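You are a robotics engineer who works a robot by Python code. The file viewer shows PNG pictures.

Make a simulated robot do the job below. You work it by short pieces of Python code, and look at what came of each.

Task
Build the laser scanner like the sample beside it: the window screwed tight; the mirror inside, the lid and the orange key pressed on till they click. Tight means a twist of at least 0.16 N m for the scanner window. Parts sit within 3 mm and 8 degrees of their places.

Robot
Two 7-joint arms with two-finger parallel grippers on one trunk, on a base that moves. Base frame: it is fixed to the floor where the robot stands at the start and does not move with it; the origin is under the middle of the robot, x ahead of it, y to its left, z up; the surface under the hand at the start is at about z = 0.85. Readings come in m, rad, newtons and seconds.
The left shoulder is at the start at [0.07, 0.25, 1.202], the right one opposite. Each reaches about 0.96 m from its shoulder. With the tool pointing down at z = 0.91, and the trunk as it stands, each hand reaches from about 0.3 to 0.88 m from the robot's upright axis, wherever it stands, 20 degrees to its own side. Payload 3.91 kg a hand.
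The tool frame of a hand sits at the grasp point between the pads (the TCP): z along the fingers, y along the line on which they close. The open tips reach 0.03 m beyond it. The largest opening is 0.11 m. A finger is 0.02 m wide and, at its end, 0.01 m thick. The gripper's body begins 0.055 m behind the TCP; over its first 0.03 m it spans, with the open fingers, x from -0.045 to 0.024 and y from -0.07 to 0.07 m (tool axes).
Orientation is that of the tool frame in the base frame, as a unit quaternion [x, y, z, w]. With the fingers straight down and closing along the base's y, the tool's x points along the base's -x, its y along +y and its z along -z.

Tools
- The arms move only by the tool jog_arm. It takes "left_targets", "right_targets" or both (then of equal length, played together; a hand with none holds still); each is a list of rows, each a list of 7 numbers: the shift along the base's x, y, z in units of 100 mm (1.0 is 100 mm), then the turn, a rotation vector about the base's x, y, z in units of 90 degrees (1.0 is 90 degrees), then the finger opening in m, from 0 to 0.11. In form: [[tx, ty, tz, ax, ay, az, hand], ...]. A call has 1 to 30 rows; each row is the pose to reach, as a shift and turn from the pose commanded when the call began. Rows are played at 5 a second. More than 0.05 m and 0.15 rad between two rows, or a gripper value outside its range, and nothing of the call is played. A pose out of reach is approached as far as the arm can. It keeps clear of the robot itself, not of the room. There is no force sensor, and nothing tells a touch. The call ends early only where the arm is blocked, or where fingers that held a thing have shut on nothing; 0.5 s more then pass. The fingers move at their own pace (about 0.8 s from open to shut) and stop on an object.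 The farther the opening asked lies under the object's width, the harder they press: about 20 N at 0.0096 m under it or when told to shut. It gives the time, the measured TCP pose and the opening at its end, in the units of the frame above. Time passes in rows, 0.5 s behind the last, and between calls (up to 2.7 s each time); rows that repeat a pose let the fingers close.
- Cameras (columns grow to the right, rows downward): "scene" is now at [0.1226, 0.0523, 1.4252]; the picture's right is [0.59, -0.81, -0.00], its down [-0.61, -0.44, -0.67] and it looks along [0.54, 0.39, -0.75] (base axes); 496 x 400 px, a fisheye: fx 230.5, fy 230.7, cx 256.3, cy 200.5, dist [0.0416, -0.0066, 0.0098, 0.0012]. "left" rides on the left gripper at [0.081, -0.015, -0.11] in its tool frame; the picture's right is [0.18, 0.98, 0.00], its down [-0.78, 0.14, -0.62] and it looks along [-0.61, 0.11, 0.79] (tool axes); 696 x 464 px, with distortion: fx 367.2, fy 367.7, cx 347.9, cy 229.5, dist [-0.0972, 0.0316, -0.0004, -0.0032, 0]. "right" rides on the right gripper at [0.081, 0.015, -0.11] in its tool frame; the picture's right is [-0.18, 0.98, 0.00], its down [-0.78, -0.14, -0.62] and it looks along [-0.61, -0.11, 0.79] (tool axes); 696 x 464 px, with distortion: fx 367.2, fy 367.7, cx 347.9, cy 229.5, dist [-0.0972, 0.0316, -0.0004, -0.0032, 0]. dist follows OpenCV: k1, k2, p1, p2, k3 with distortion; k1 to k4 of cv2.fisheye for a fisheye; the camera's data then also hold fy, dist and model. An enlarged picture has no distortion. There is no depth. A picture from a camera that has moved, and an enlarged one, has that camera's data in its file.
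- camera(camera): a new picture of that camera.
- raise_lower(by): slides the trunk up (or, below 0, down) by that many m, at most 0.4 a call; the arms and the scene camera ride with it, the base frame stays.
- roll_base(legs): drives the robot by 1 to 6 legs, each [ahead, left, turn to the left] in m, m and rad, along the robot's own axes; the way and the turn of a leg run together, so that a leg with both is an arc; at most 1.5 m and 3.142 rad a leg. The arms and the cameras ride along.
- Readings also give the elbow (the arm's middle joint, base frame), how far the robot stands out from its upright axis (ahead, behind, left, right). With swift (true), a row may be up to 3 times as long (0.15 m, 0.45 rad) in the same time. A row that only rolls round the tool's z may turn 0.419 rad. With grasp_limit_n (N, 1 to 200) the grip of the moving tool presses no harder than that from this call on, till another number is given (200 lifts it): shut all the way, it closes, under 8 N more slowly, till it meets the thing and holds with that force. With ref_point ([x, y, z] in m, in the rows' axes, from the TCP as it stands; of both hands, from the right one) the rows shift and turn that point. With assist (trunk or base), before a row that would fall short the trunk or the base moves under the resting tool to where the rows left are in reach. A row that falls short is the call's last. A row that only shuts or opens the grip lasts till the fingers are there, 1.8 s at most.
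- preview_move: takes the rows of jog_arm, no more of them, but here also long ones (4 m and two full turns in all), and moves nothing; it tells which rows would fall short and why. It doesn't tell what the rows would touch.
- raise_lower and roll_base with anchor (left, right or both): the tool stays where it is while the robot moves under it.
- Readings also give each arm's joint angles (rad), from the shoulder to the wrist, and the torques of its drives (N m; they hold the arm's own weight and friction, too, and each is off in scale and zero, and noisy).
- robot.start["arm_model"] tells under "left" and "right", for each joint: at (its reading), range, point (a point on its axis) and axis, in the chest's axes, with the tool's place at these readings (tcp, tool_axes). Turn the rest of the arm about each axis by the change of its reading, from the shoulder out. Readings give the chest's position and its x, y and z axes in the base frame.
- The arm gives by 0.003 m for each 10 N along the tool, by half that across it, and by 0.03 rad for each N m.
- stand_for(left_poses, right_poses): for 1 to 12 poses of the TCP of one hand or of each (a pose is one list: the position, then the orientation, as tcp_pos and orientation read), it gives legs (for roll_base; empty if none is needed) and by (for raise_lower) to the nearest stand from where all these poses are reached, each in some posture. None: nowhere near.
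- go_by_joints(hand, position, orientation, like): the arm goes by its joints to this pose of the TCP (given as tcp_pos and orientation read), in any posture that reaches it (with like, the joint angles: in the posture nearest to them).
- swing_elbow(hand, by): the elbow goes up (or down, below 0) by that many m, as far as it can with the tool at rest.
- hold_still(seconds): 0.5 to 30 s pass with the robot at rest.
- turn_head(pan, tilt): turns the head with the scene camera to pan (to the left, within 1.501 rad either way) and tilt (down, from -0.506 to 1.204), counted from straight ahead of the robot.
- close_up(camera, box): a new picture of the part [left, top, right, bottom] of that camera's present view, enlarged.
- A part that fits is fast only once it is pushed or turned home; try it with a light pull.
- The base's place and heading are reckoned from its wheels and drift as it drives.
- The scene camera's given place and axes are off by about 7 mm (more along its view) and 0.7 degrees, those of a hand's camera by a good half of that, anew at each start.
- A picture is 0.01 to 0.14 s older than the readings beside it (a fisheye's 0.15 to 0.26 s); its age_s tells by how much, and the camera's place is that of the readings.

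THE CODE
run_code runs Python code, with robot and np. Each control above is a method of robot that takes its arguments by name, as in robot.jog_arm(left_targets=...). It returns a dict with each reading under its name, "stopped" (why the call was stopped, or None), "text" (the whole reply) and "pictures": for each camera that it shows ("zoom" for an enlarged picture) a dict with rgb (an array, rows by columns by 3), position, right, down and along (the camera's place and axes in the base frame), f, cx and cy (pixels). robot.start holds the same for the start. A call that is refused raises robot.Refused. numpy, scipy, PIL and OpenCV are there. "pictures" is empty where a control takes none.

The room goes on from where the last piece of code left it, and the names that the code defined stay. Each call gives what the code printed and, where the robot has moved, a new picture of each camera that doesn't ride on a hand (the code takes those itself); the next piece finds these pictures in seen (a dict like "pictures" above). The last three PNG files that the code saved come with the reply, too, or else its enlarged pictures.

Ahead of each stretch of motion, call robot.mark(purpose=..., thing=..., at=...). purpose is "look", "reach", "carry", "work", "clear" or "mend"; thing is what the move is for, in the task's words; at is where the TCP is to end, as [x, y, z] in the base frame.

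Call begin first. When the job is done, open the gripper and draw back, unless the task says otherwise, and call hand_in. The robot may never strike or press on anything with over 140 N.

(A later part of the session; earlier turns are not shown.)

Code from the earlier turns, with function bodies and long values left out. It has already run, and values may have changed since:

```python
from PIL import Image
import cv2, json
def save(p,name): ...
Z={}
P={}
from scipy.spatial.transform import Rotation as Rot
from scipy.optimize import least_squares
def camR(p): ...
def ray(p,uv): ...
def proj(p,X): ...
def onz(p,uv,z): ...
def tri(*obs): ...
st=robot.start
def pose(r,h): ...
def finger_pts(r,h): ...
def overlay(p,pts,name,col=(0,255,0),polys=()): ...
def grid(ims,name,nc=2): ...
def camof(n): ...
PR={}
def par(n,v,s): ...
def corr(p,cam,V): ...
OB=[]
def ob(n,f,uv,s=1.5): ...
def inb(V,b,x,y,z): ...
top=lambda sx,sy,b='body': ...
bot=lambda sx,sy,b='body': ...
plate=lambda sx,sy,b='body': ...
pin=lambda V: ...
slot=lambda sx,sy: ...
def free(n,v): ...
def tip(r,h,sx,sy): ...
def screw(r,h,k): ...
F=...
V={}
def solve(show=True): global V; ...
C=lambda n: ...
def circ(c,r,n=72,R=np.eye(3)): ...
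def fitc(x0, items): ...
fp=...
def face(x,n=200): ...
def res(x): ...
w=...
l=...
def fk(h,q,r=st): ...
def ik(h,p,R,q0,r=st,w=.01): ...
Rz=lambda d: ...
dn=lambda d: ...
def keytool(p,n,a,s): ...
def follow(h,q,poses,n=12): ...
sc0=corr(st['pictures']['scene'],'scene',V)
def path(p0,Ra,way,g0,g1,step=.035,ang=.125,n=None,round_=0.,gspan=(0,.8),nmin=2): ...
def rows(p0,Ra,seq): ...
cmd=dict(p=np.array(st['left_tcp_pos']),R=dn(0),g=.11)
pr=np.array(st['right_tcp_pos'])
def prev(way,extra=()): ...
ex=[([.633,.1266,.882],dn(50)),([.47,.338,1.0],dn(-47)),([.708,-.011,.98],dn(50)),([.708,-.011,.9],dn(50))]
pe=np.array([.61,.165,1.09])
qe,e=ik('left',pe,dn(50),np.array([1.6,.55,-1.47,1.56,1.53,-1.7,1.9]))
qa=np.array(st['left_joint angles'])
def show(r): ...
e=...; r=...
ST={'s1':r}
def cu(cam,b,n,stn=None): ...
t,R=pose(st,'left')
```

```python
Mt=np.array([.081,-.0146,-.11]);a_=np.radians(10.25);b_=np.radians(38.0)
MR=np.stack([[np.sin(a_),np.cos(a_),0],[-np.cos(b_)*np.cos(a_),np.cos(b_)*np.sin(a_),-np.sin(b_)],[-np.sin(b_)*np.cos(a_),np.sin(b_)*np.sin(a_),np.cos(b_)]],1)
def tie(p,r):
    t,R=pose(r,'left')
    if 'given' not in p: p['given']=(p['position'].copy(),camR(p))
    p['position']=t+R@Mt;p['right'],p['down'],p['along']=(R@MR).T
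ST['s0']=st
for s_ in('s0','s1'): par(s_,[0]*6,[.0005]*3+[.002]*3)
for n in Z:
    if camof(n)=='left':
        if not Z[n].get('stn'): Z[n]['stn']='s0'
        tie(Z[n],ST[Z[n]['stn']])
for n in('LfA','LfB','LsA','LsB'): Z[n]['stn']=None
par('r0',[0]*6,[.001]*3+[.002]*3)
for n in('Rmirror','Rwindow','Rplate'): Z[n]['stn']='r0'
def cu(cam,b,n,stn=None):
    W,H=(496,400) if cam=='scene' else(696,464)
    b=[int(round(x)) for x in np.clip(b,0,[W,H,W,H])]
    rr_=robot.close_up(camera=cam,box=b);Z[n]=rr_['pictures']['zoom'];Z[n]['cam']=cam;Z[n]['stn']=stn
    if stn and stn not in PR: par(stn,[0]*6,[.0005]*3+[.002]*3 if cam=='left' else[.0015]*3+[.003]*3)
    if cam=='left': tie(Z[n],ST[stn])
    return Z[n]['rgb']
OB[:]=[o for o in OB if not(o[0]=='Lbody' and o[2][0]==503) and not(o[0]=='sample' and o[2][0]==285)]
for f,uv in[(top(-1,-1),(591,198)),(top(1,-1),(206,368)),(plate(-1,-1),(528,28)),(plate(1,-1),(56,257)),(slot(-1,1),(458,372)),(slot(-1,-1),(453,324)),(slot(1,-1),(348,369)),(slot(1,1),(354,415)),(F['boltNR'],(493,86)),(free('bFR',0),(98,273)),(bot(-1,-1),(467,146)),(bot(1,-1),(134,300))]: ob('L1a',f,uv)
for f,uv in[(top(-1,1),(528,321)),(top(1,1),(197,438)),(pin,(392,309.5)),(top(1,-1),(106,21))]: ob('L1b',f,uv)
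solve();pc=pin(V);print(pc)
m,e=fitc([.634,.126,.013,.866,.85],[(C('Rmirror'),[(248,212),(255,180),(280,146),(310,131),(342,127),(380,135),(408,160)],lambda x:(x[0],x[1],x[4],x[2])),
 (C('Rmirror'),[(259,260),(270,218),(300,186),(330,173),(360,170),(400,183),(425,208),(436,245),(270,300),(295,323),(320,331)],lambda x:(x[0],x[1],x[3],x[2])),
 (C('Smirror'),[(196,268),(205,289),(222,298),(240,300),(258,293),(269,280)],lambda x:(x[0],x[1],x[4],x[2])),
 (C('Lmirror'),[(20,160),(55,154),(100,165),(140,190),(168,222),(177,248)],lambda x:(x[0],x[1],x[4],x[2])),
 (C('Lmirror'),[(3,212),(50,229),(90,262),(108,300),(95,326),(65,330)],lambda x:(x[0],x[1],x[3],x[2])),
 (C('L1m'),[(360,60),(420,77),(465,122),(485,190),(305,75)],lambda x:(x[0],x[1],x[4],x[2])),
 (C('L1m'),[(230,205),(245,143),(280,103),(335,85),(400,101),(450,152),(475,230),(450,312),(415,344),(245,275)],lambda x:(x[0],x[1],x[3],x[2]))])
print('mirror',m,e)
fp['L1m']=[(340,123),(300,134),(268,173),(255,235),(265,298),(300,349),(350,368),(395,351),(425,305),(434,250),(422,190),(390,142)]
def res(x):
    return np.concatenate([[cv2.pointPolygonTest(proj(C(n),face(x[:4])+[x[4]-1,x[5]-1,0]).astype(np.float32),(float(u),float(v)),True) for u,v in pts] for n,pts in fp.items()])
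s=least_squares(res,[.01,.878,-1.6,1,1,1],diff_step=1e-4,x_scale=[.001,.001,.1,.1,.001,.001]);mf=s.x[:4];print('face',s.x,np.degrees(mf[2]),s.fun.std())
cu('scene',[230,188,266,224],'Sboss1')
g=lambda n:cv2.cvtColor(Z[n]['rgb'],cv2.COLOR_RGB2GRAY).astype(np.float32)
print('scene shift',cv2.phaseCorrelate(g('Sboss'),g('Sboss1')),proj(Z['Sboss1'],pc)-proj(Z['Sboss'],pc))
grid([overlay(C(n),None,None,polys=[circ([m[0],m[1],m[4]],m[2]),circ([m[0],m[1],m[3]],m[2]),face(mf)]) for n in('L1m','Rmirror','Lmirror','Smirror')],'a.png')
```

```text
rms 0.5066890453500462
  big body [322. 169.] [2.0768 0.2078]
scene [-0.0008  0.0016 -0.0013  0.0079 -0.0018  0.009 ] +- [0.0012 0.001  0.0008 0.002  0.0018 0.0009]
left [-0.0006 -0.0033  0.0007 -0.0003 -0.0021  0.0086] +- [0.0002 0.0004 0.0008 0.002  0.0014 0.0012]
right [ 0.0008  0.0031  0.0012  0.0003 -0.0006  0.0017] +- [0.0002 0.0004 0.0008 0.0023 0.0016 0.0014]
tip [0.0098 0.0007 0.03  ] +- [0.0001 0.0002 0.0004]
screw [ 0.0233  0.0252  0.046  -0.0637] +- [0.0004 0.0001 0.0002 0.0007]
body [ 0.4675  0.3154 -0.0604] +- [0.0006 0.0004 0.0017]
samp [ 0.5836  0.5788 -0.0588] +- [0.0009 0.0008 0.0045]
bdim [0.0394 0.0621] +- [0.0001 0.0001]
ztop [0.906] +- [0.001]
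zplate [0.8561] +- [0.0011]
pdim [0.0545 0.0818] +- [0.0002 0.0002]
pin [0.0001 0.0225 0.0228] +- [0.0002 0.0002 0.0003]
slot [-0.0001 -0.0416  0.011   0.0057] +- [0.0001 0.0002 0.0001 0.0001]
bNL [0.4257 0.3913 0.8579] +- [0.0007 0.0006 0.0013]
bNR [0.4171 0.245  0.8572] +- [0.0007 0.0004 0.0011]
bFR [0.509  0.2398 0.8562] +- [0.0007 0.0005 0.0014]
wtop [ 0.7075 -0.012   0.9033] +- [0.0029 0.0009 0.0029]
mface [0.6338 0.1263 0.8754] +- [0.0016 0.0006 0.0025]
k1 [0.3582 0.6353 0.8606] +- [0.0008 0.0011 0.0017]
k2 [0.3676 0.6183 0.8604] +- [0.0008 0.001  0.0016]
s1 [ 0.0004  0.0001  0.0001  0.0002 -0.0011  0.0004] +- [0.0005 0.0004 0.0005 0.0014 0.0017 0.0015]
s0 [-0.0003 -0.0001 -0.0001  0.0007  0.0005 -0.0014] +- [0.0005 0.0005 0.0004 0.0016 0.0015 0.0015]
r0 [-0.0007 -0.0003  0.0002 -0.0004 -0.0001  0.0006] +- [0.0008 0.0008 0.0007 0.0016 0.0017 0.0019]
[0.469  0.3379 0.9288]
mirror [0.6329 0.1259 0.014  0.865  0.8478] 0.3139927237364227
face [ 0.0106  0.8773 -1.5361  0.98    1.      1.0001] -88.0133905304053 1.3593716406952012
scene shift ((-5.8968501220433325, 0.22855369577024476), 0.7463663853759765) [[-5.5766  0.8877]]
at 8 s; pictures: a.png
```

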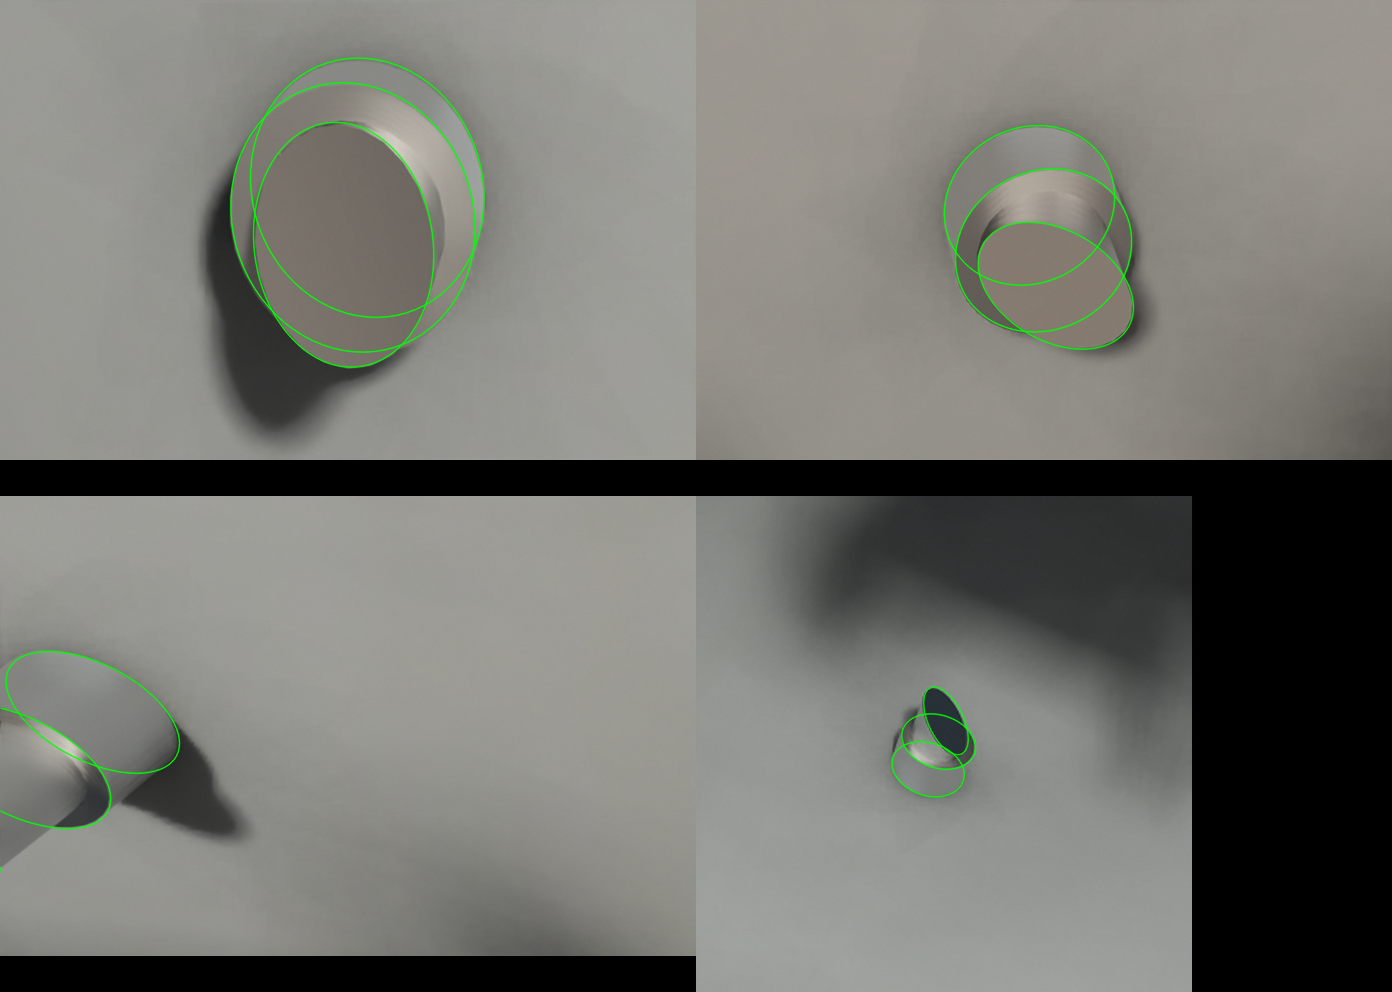

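```python
def play(seq,**kw):
    global r
    r=robot.jog_arm(left_targets=rows(cmd['p'],cmd['R'],seq),**kw)
    if r['stopped']: print(r['text'])
    cmd.update(p=np.array(seq[-1][0]),R=seq[-1][1],g=seq[-1][2]);show(r)
    t,R=pose(r,'left');print('  err mm',((t-cmd['p'])*1e3).round(1),'rot',Rot.from_matrix(R@cmd['R'].T).as_rotvec());return r
def go(way,g=None,jog={},**kw): return play(path(cmd['p'],cmd['R'],way,cmd['g'],cmd['g'] if g is None else g,**kw),**jog)
def full(stn):
    ST[stn]=r;p=robot.camera(camera='left')['pictures']['left'];tie(p,r);p['stn']=stn;P[stn]=p
    t,R=pose(r,'left');print('  cam in tool',R.T@(p['given'][0]-t),Rot.from_matrix(R.T@p['given'][1]@MR.T).as_rotvec());return p['rgb']
def look(X,half,n,stn):
    u,v=proj(corr(P[stn],'left',V),X)[0];return cu('left',[u-half*1.5,v-half,u+half*1.5,v+half],n,stn)
def slook(X,half,n,stn=None):
    u,v=proj(sc0,X)[0];return cu('scene',[u-half,v-half,u+half,v+half],n,stn)
robot.mark(purpose='reach',thing='mirror',at=[.6329,.1259,.881])
go([([.6329,.1259,.97],dn(50)),([.6329,.1259,.925],dn(50))],g=.06,round_=1)
a=full('s2');look([m[0],m[1],.866],50,'L2m','s2');slook([m[0],m[1],.89],20,'S2m')
grid([a]+[overlay(C(n),finger_pts(r,'left'),None,polys=[circ([m[0],m[1],m[4]],m[2]),circ([m[0],m[1],m[3]],m[2]),face(mf)]) for n in('L2m','S2m')]+[Z['L2m']['rgb']],'a.png')
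```

```text
t 10.2 stopped None | p [0.6324, 0.126, 0.9259] q [-0.421, 0.907, 0.002, -0.001] gap 0.0599
  joints [1.377, 0.518, -1.503, 1.546, 1.403, -1.541, 1.895] tau [23.9, 1.22, 10.51, 1.93, 0.16, 0.02, -0.09] chest [0.0049, 0.0005, 1.2017]
  err mm [-0.5  0.1  0.9] rot [ 0.0028  0.0035 -0.0035]
  cam in tool [ 0.0795 -0.0156 -0.1092] [-0.001   0.0009 -0.0025]
at 10 s; pictures: scene, a.png
```

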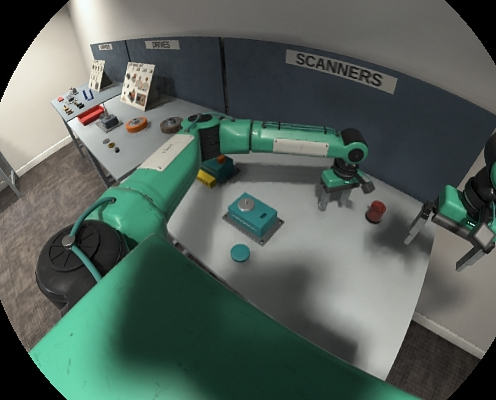

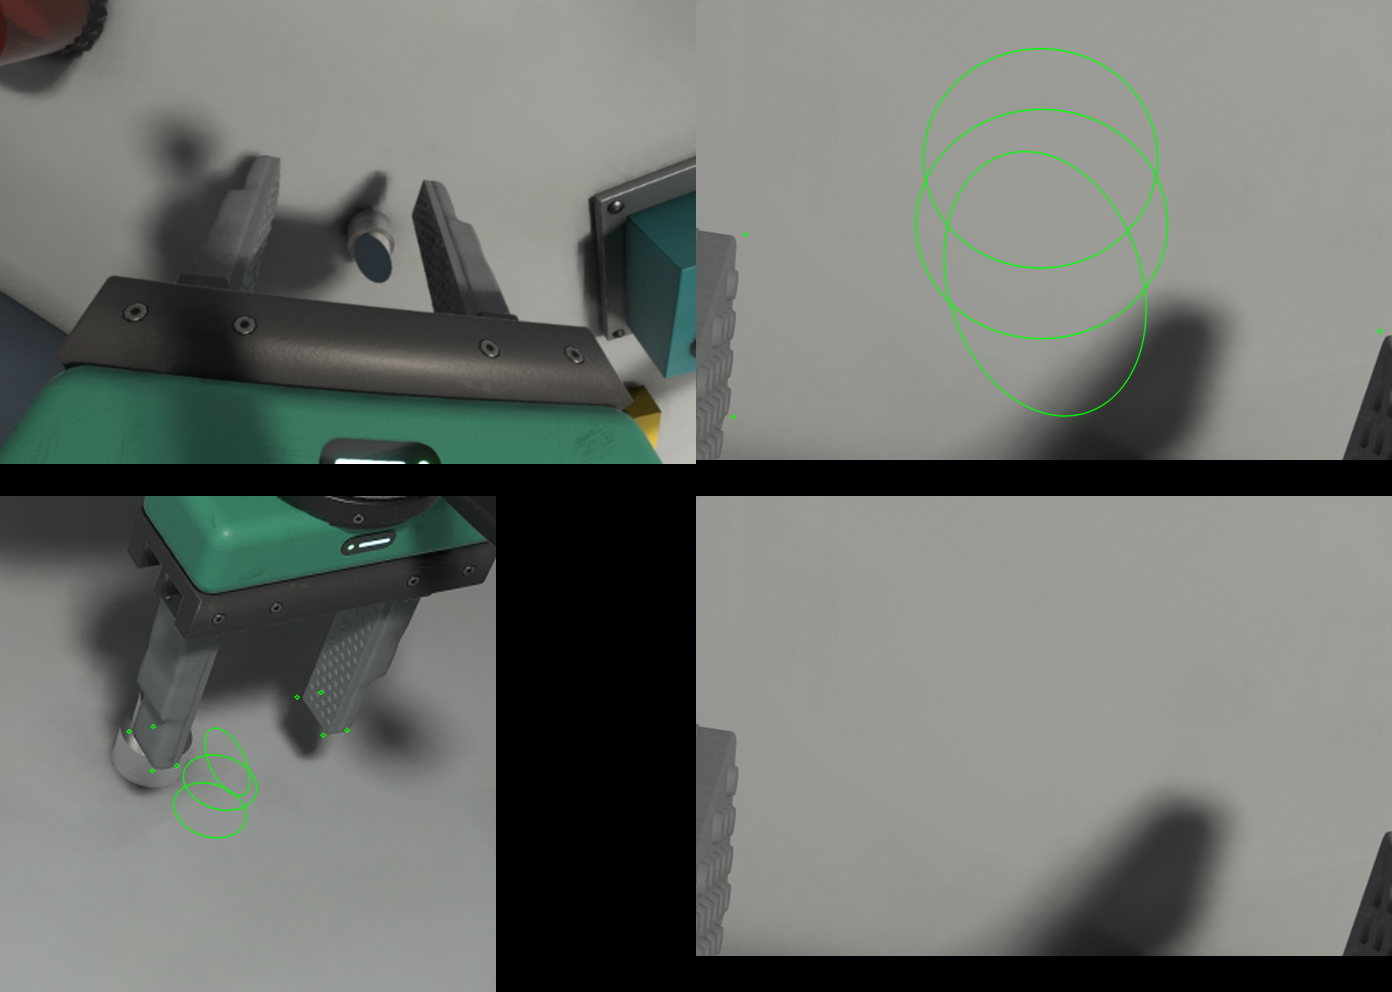

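```python
mn=onz(corr(P['s2'],'left',V),(371,243),.865);print(mn)
look(mn,50,'L2m','s2');slook(mn,20,'S2m');cu('left',[570,180,696,300],'L2b','s2');cu('left',[0,0,130,85],'L2w','s2')
grid([overlay(C(n),None,None,polys=[circ([mn[0],mn[1],m[4]],m[2])]) if n=='S2m' else Z[n]['rgb'] for n in('L2m','L2b','S2m','L2w')],'a.png')
slook([w[0],w[1],.87],20,'t1');slook([l[0],l[1],.86],20,'t2')
grid([overlay(C('t1'),None,None,polys=[circ([w[0],w[1],.904],w[2])]),overlay(C('t2'),None,None,polys=[circ([l[0],l[1],.8667],l[2])])],'b.png')
print([proj(C('L2b'),f(V))[0] for f in(plate(1,-1),free('bFR',0),top(1,-1),bot(1,-1))])
```

```text
[0.6499 0.1824 0.865 ]
[array([254.3487,  75.5271]), array([314.0064,  96.3369]), array([589.9925, 338.8085]), array([358.6755, 128.5519])]
at 10 s; pictures: a.png, b.png
```

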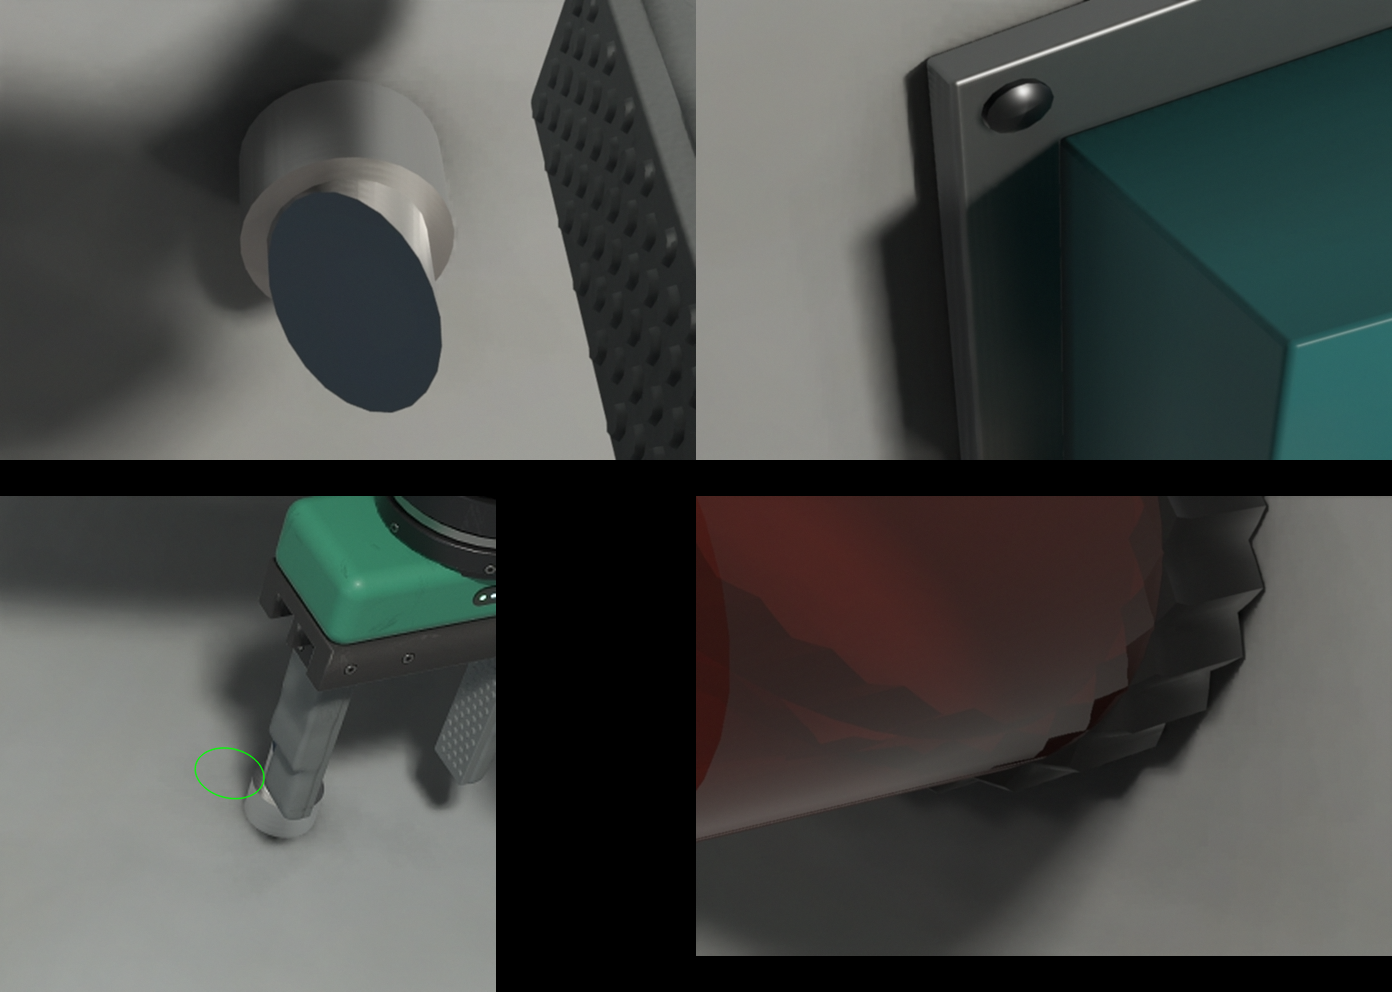

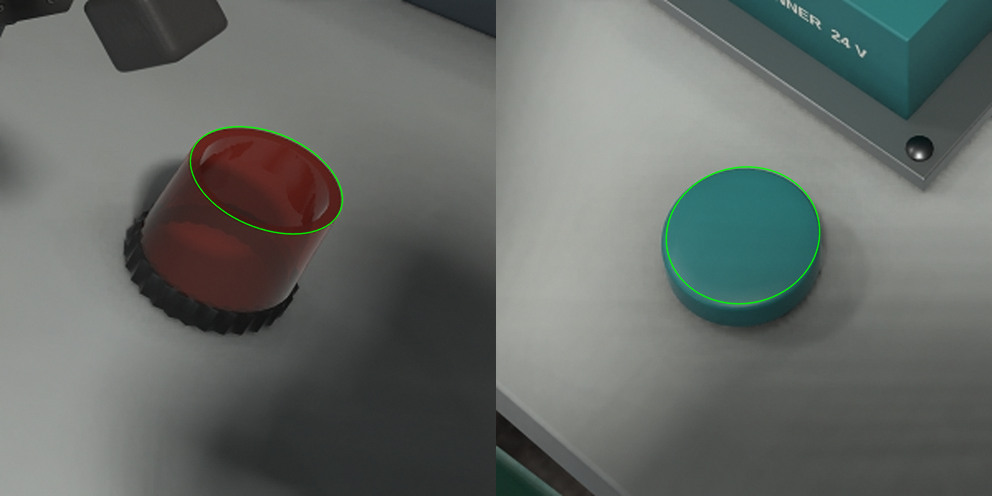

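```python
for f,uv in[(plate(1,-1),(258,82)),(free('bFR',0),(321,105)),(top(1,-1),(595,345)),(bot(1,-1),(364,136))]: ob('L2b',f,uv,3)
solve(False);print(V['s2'])
it=[(C('L2m'),[(240,170),(255,124),(290,92),(340,80),(390,90),(425,119),(442,160)],lambda x:(x[0],x[1],x[2],.014)),
 (C('L2m'),[(240,237),(255,198),(295,167),(347,157),(400,168),(440,197),(455,238),(443,274),(255,280)],lambda x:(x[0],x[1],x[3],.014))]
m2,e=fitc([.65,.18,.85,.866],it);print(m2,e)
print(fitc([.65,.17],[(C('S2m'),[(244,315),(255,332),(280,341),(302,338),(315,327)],lambda x:(x[0],x[1],.848,.014))]))
print(Z['L2m']['age_s'],Z['S2m']['age_s'])
x=robot.camera(camera='left');print(x['text'][:200]);a=x['pictures']['left']['rgb']
slook(mn,20,'t1')
grid([a,overlay(C('t1'),None,None,polys=[circ([m2[0],m2[1],m2[2]],.014)])],'a.png')
```

```text
rms 0.505101665315259
  big body [322. 169.] [2.067 0.202]
[-0.     -0.0002 -0.0002 -0.0014 -0.0002  0.0003]
[0.6501 0.1826 0.8498 0.8664] 0.2077324700088545
(array([0.6425, 0.1568]), np.float64(0.35756126904827906))
0.1 0.194
taken
at 10 s; pictures: a.png
```

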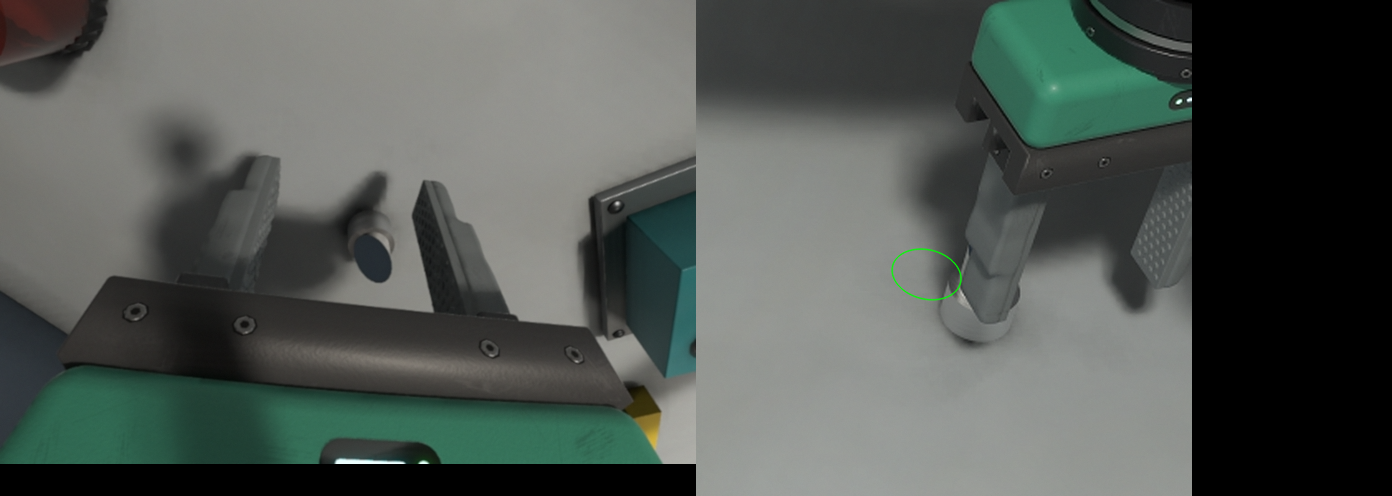

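```python
robot.mark(purpose='look',thing='mirror',at=cmd['p'].tolist())
r=robot.hold_still(seconds=1.0);show(r)
a=full('s3');cu('scene',[285,165,345,225],'S3m')
grid([a,Z['S3m']['rgb']],'a.png')
```

```text
t 11.2 stopped None | p [0.6314, 0.1254, 0.9258] q [-0.421, 0.907, 0.002, -0.002] gap 0.0599
  joints [1.377, 0.518, -1.503, 1.548, 1.403, -1.541, 1.895] tau [23.55, 1.0, 10.5, 1.43, 0.23, -0.05, -0.1] chest [0.0049, 0.0005, 1.2017]
  cam in tool [ 0.078  -0.0147 -0.11  ] [ 0.0009 -0.0011 -0.0015]
at 11 s; pictures: scene, a.png
```

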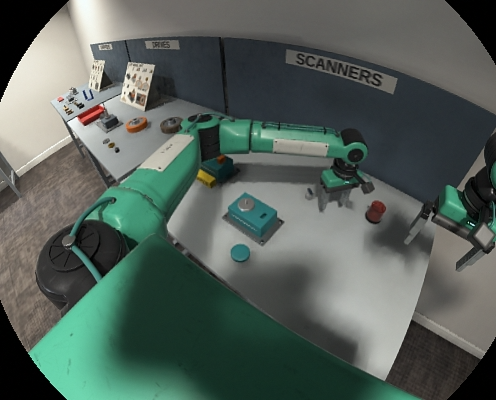

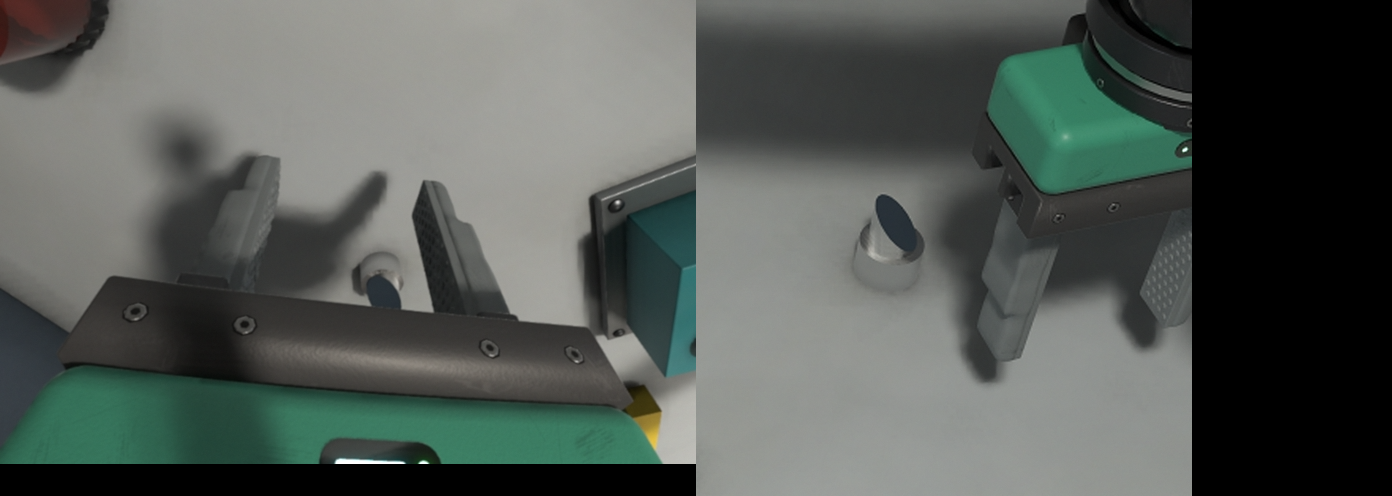

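```python
mn=onz(corr(P['s3'],'left',V),(382,282),.8664);print(mn)
look(mn,42,'L3m','s3')
def mirror_polys(x,y,z0,yaw,R=np.eye(3),t=np.zeros(3)):
    a=np.linspace(0,2*np.pi,120,endpoint=False);r_=.0106
    f=np.stack([x+r_*np.cos(a),y+r_*np.sin(a),z0+.0288-r_*np.cos(a-yaw)],1)
    return [q@R.T+t for q in(circ([x,y,z0],.014),circ([x,y,z0+.0166],.014),f)]
grid([overlay(C(n),None,None,polys=mirror_polys(mn[0],mn[1],.8498,mf[2])) for n in('L3m','S3m')]+[Z['L3m']['rgb']],'a.png')
```

```text
[0.6577 0.2135 0.8664]
at 11 s; pictures: a.png
```

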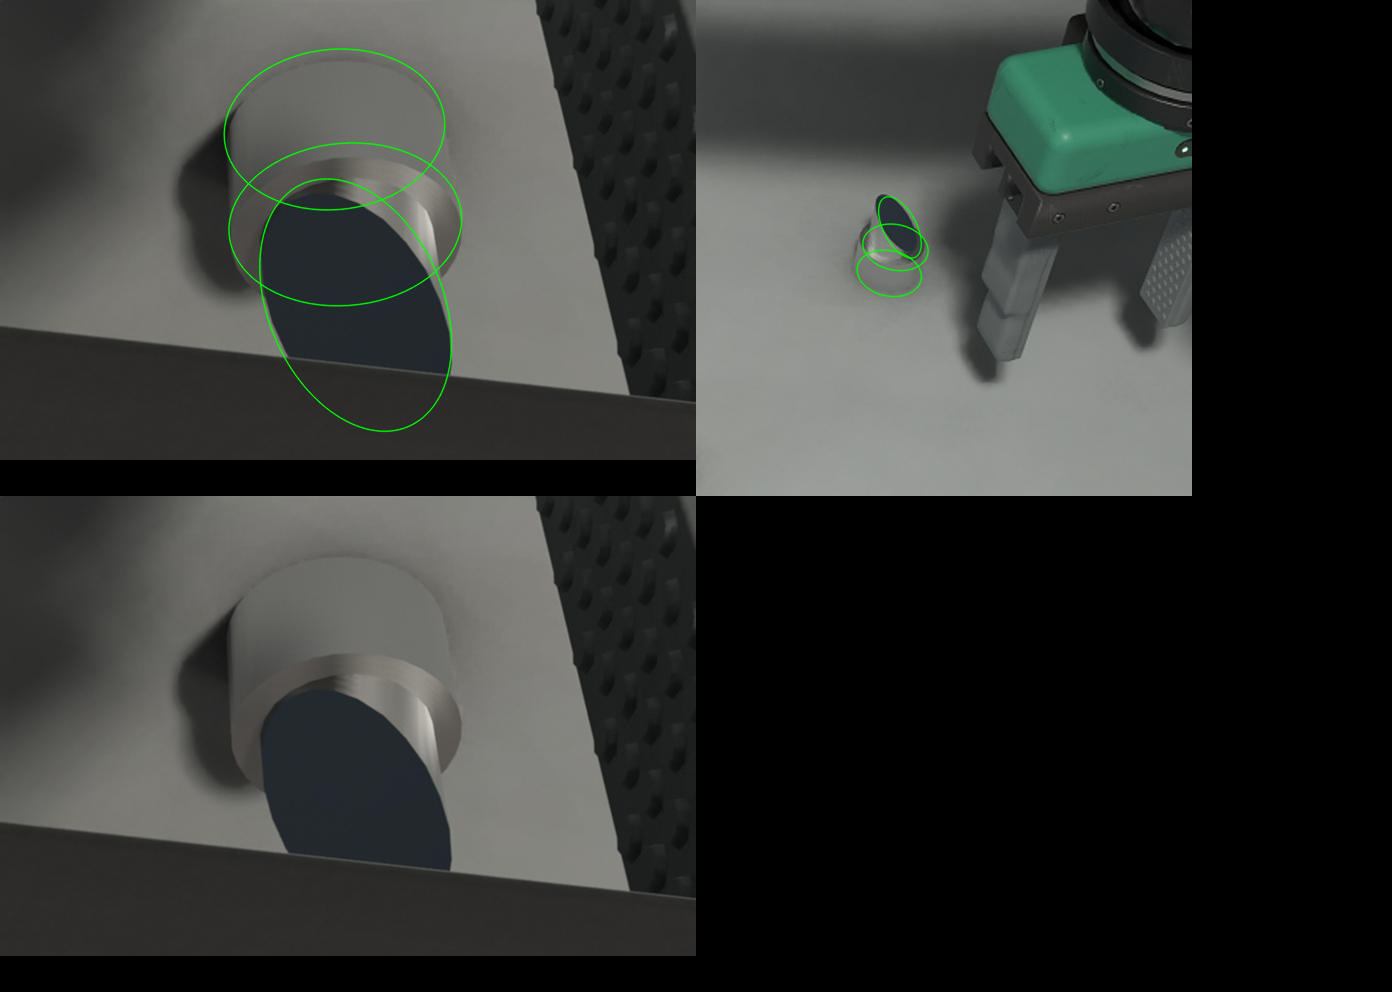

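```python
Z['L3m']['stn']='s2';tie(Z['L3m'],ST['s2'])
m3,e=fitc([.65,.21],[(C('L3m'),[(228,140),(245,98),(290,69),(340,61),(395,71),(432,99)],lambda x:(x[0],x[1],.8495,.014)),
 (C('L3m'),[(231,243),(250,198),(295,167),(350,157),(410,169),(450,200),(462,235),(448,273),(245,279)],lambda x:(x[0],x[1],.866,.014))]);print(m3,e)
robot.mark(purpose='reach',thing='mirror',at=[m3[0],m3[1],.882])
go([([m3[0],m3[1],.925],dn(50)),([m3[0],m3[1],.882],dn(50))],round_=1,step=.028)
a=full('s4');look([m3[0],m3[1],.866],60,'L4m','s4');slook([m3[0],m3[1],.87],20,'S4m')
grid([a]+[overlay(C(n),finger_pts(r,'left'),None,polys=mirror_polys(m3[0],m3[1],.8495,mf[2])) for n in('L4m','S4m')]+[Z['L4m']['rgb']],'a.png')
```

```text
[0.6597 0.2159] 0.22387589601693336
t 13.0 stopped None | p [0.66, 0.2167, 0.8812] q [-0.421, 0.907, 0.002, -0.002] gap 0.0599
  joints [1.316, 0.637, -1.51, 1.459, 1.377, -1.459, 1.696] tau [22.87, 1.8, 10.25, 1.58, 0.15, 0.0, -0.15] chest [0.0061, -0.0003, 1.2021]
  err mm [ 0.3  0.8 -0.8] rot [ 0.0019  0.0053 -0.0035]
  cam in tool [ 0.0807 -0.0152 -0.1095] [-0.0003 -0.0001  0.0013]
at 13 s; pictures: scene, a.png
```

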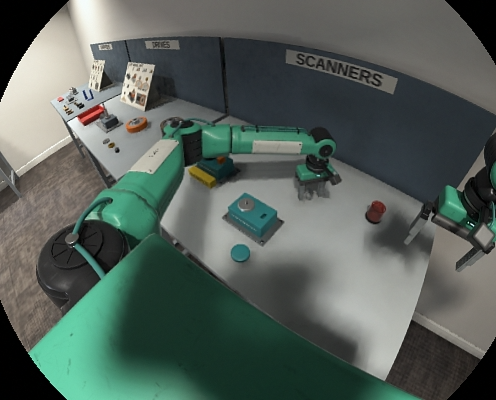

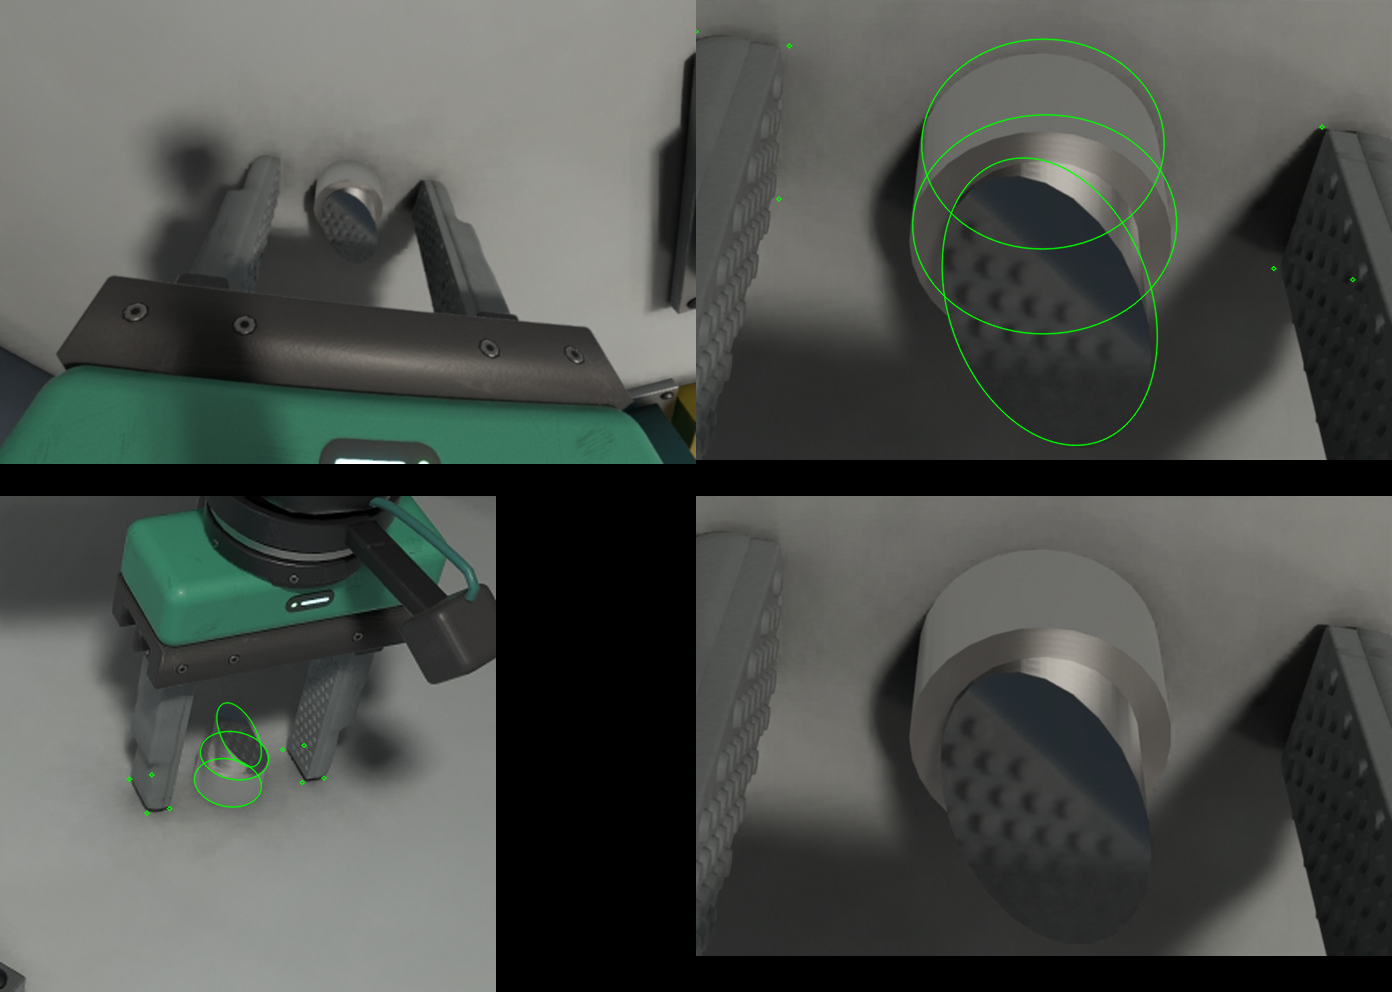

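```python
def grip(g,**kw): return play([(cmd['p'],cmd['R'],g)],**kw)
grip(0.0)
assert .022<r['left_finger_gap']<.031
robot.mark(purpose='carry',thing='mirror',at=[pc[0],pc[1],.947])
p=cmd['p'].copy()
go([(p+[0,0,.05],dn(48)),([.56,.28,.995],dn(0)),([pc[0],pc[1],.997],dn(-45.4))],round_=1.5)
a=full('s5');t,R=pose(r,'left');look(t+R@[0,0,.03],66,'L5m','s5');slook([pc[0],pc[1],.945],22,'S5m')
grid([a,Z['L5m']['rgb'],overlay(C('S5m'),np.vstack([finger_pts(r,'left'),pc]),None),overlay(C('L5m'),[pc],None)],'a.png')
```

```text
t 13.5 stopped None | p [0.6597, 0.2168, 0.8809] q [-0.421, 0.907, -0.001, -0.003] gap 0.0268
  joints [1.314, 0.641, -1.508, 1.463, 1.377, -1.454, 1.695] tau [22.61, 2.32, 10.26, 2.18, 0.33, 0.0, -0.15] chest [0.0061, -0.0003, 1.2021]
  err mm [ 0.   0.9 -1.1] rot [-0.0043  0.0046 -0.0035]
t 17.5 stopped None | p [0.4695, 0.3405, 0.9979] q [0.385, 0.923, -0.002, 0.0] gap 0.0267
  joints [1.466, 1.225, -1.484, 2.136, 1.538, -1.578, 0.119] tau [13.97, 1.27, 9.59, 0.2, 0.19, -0.11, -0.05] chest [0.0049, 0.0014, 1.2006]
  err mm [0.5 2.6 0.9] rot [-0.0037  0.0015  0.002 ]
  cam in tool [ 0.0808 -0.0128 -0.1095] [-0.      0.0013  0.0006]
at 18 s; pictures: scene, a.png
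```

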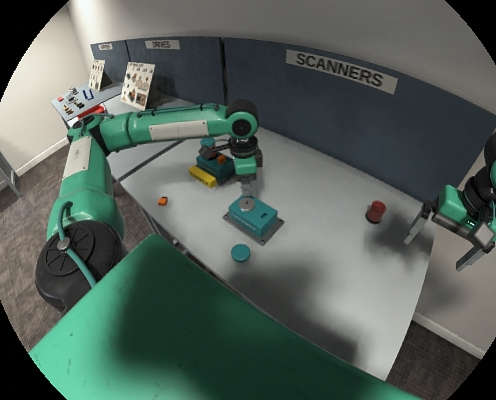

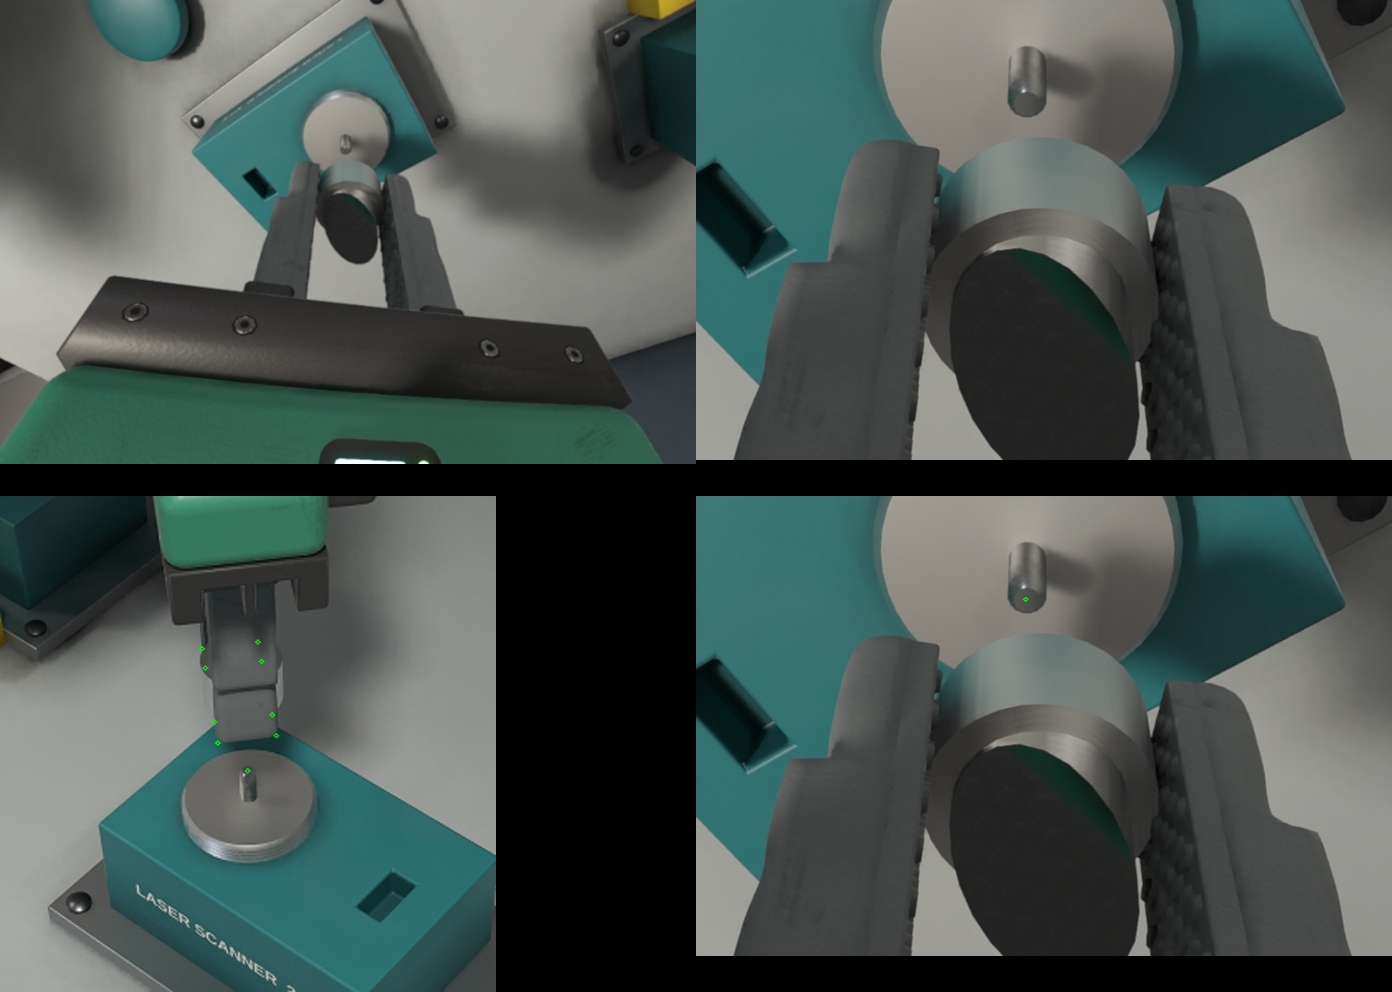

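```python
grid([cu('left',[170,95,320,205],'L5a','s5'),cu('left',[290,0,470,170],'L5b','s5'),cu('left',[80,0,210,80],'L5l','s5'),look(t+R@[0,0,.012],58,'L5n','s5')],'a.png')
slook([pc[0],pc[1],.955],12,'S5n','sc5')
Image.fromarray(Z['S5n']['rgb']).resize((992,992),Image.BICUBIC).save('b.png')
```

```text
at 18 s; pictures: a.png, b.png
```

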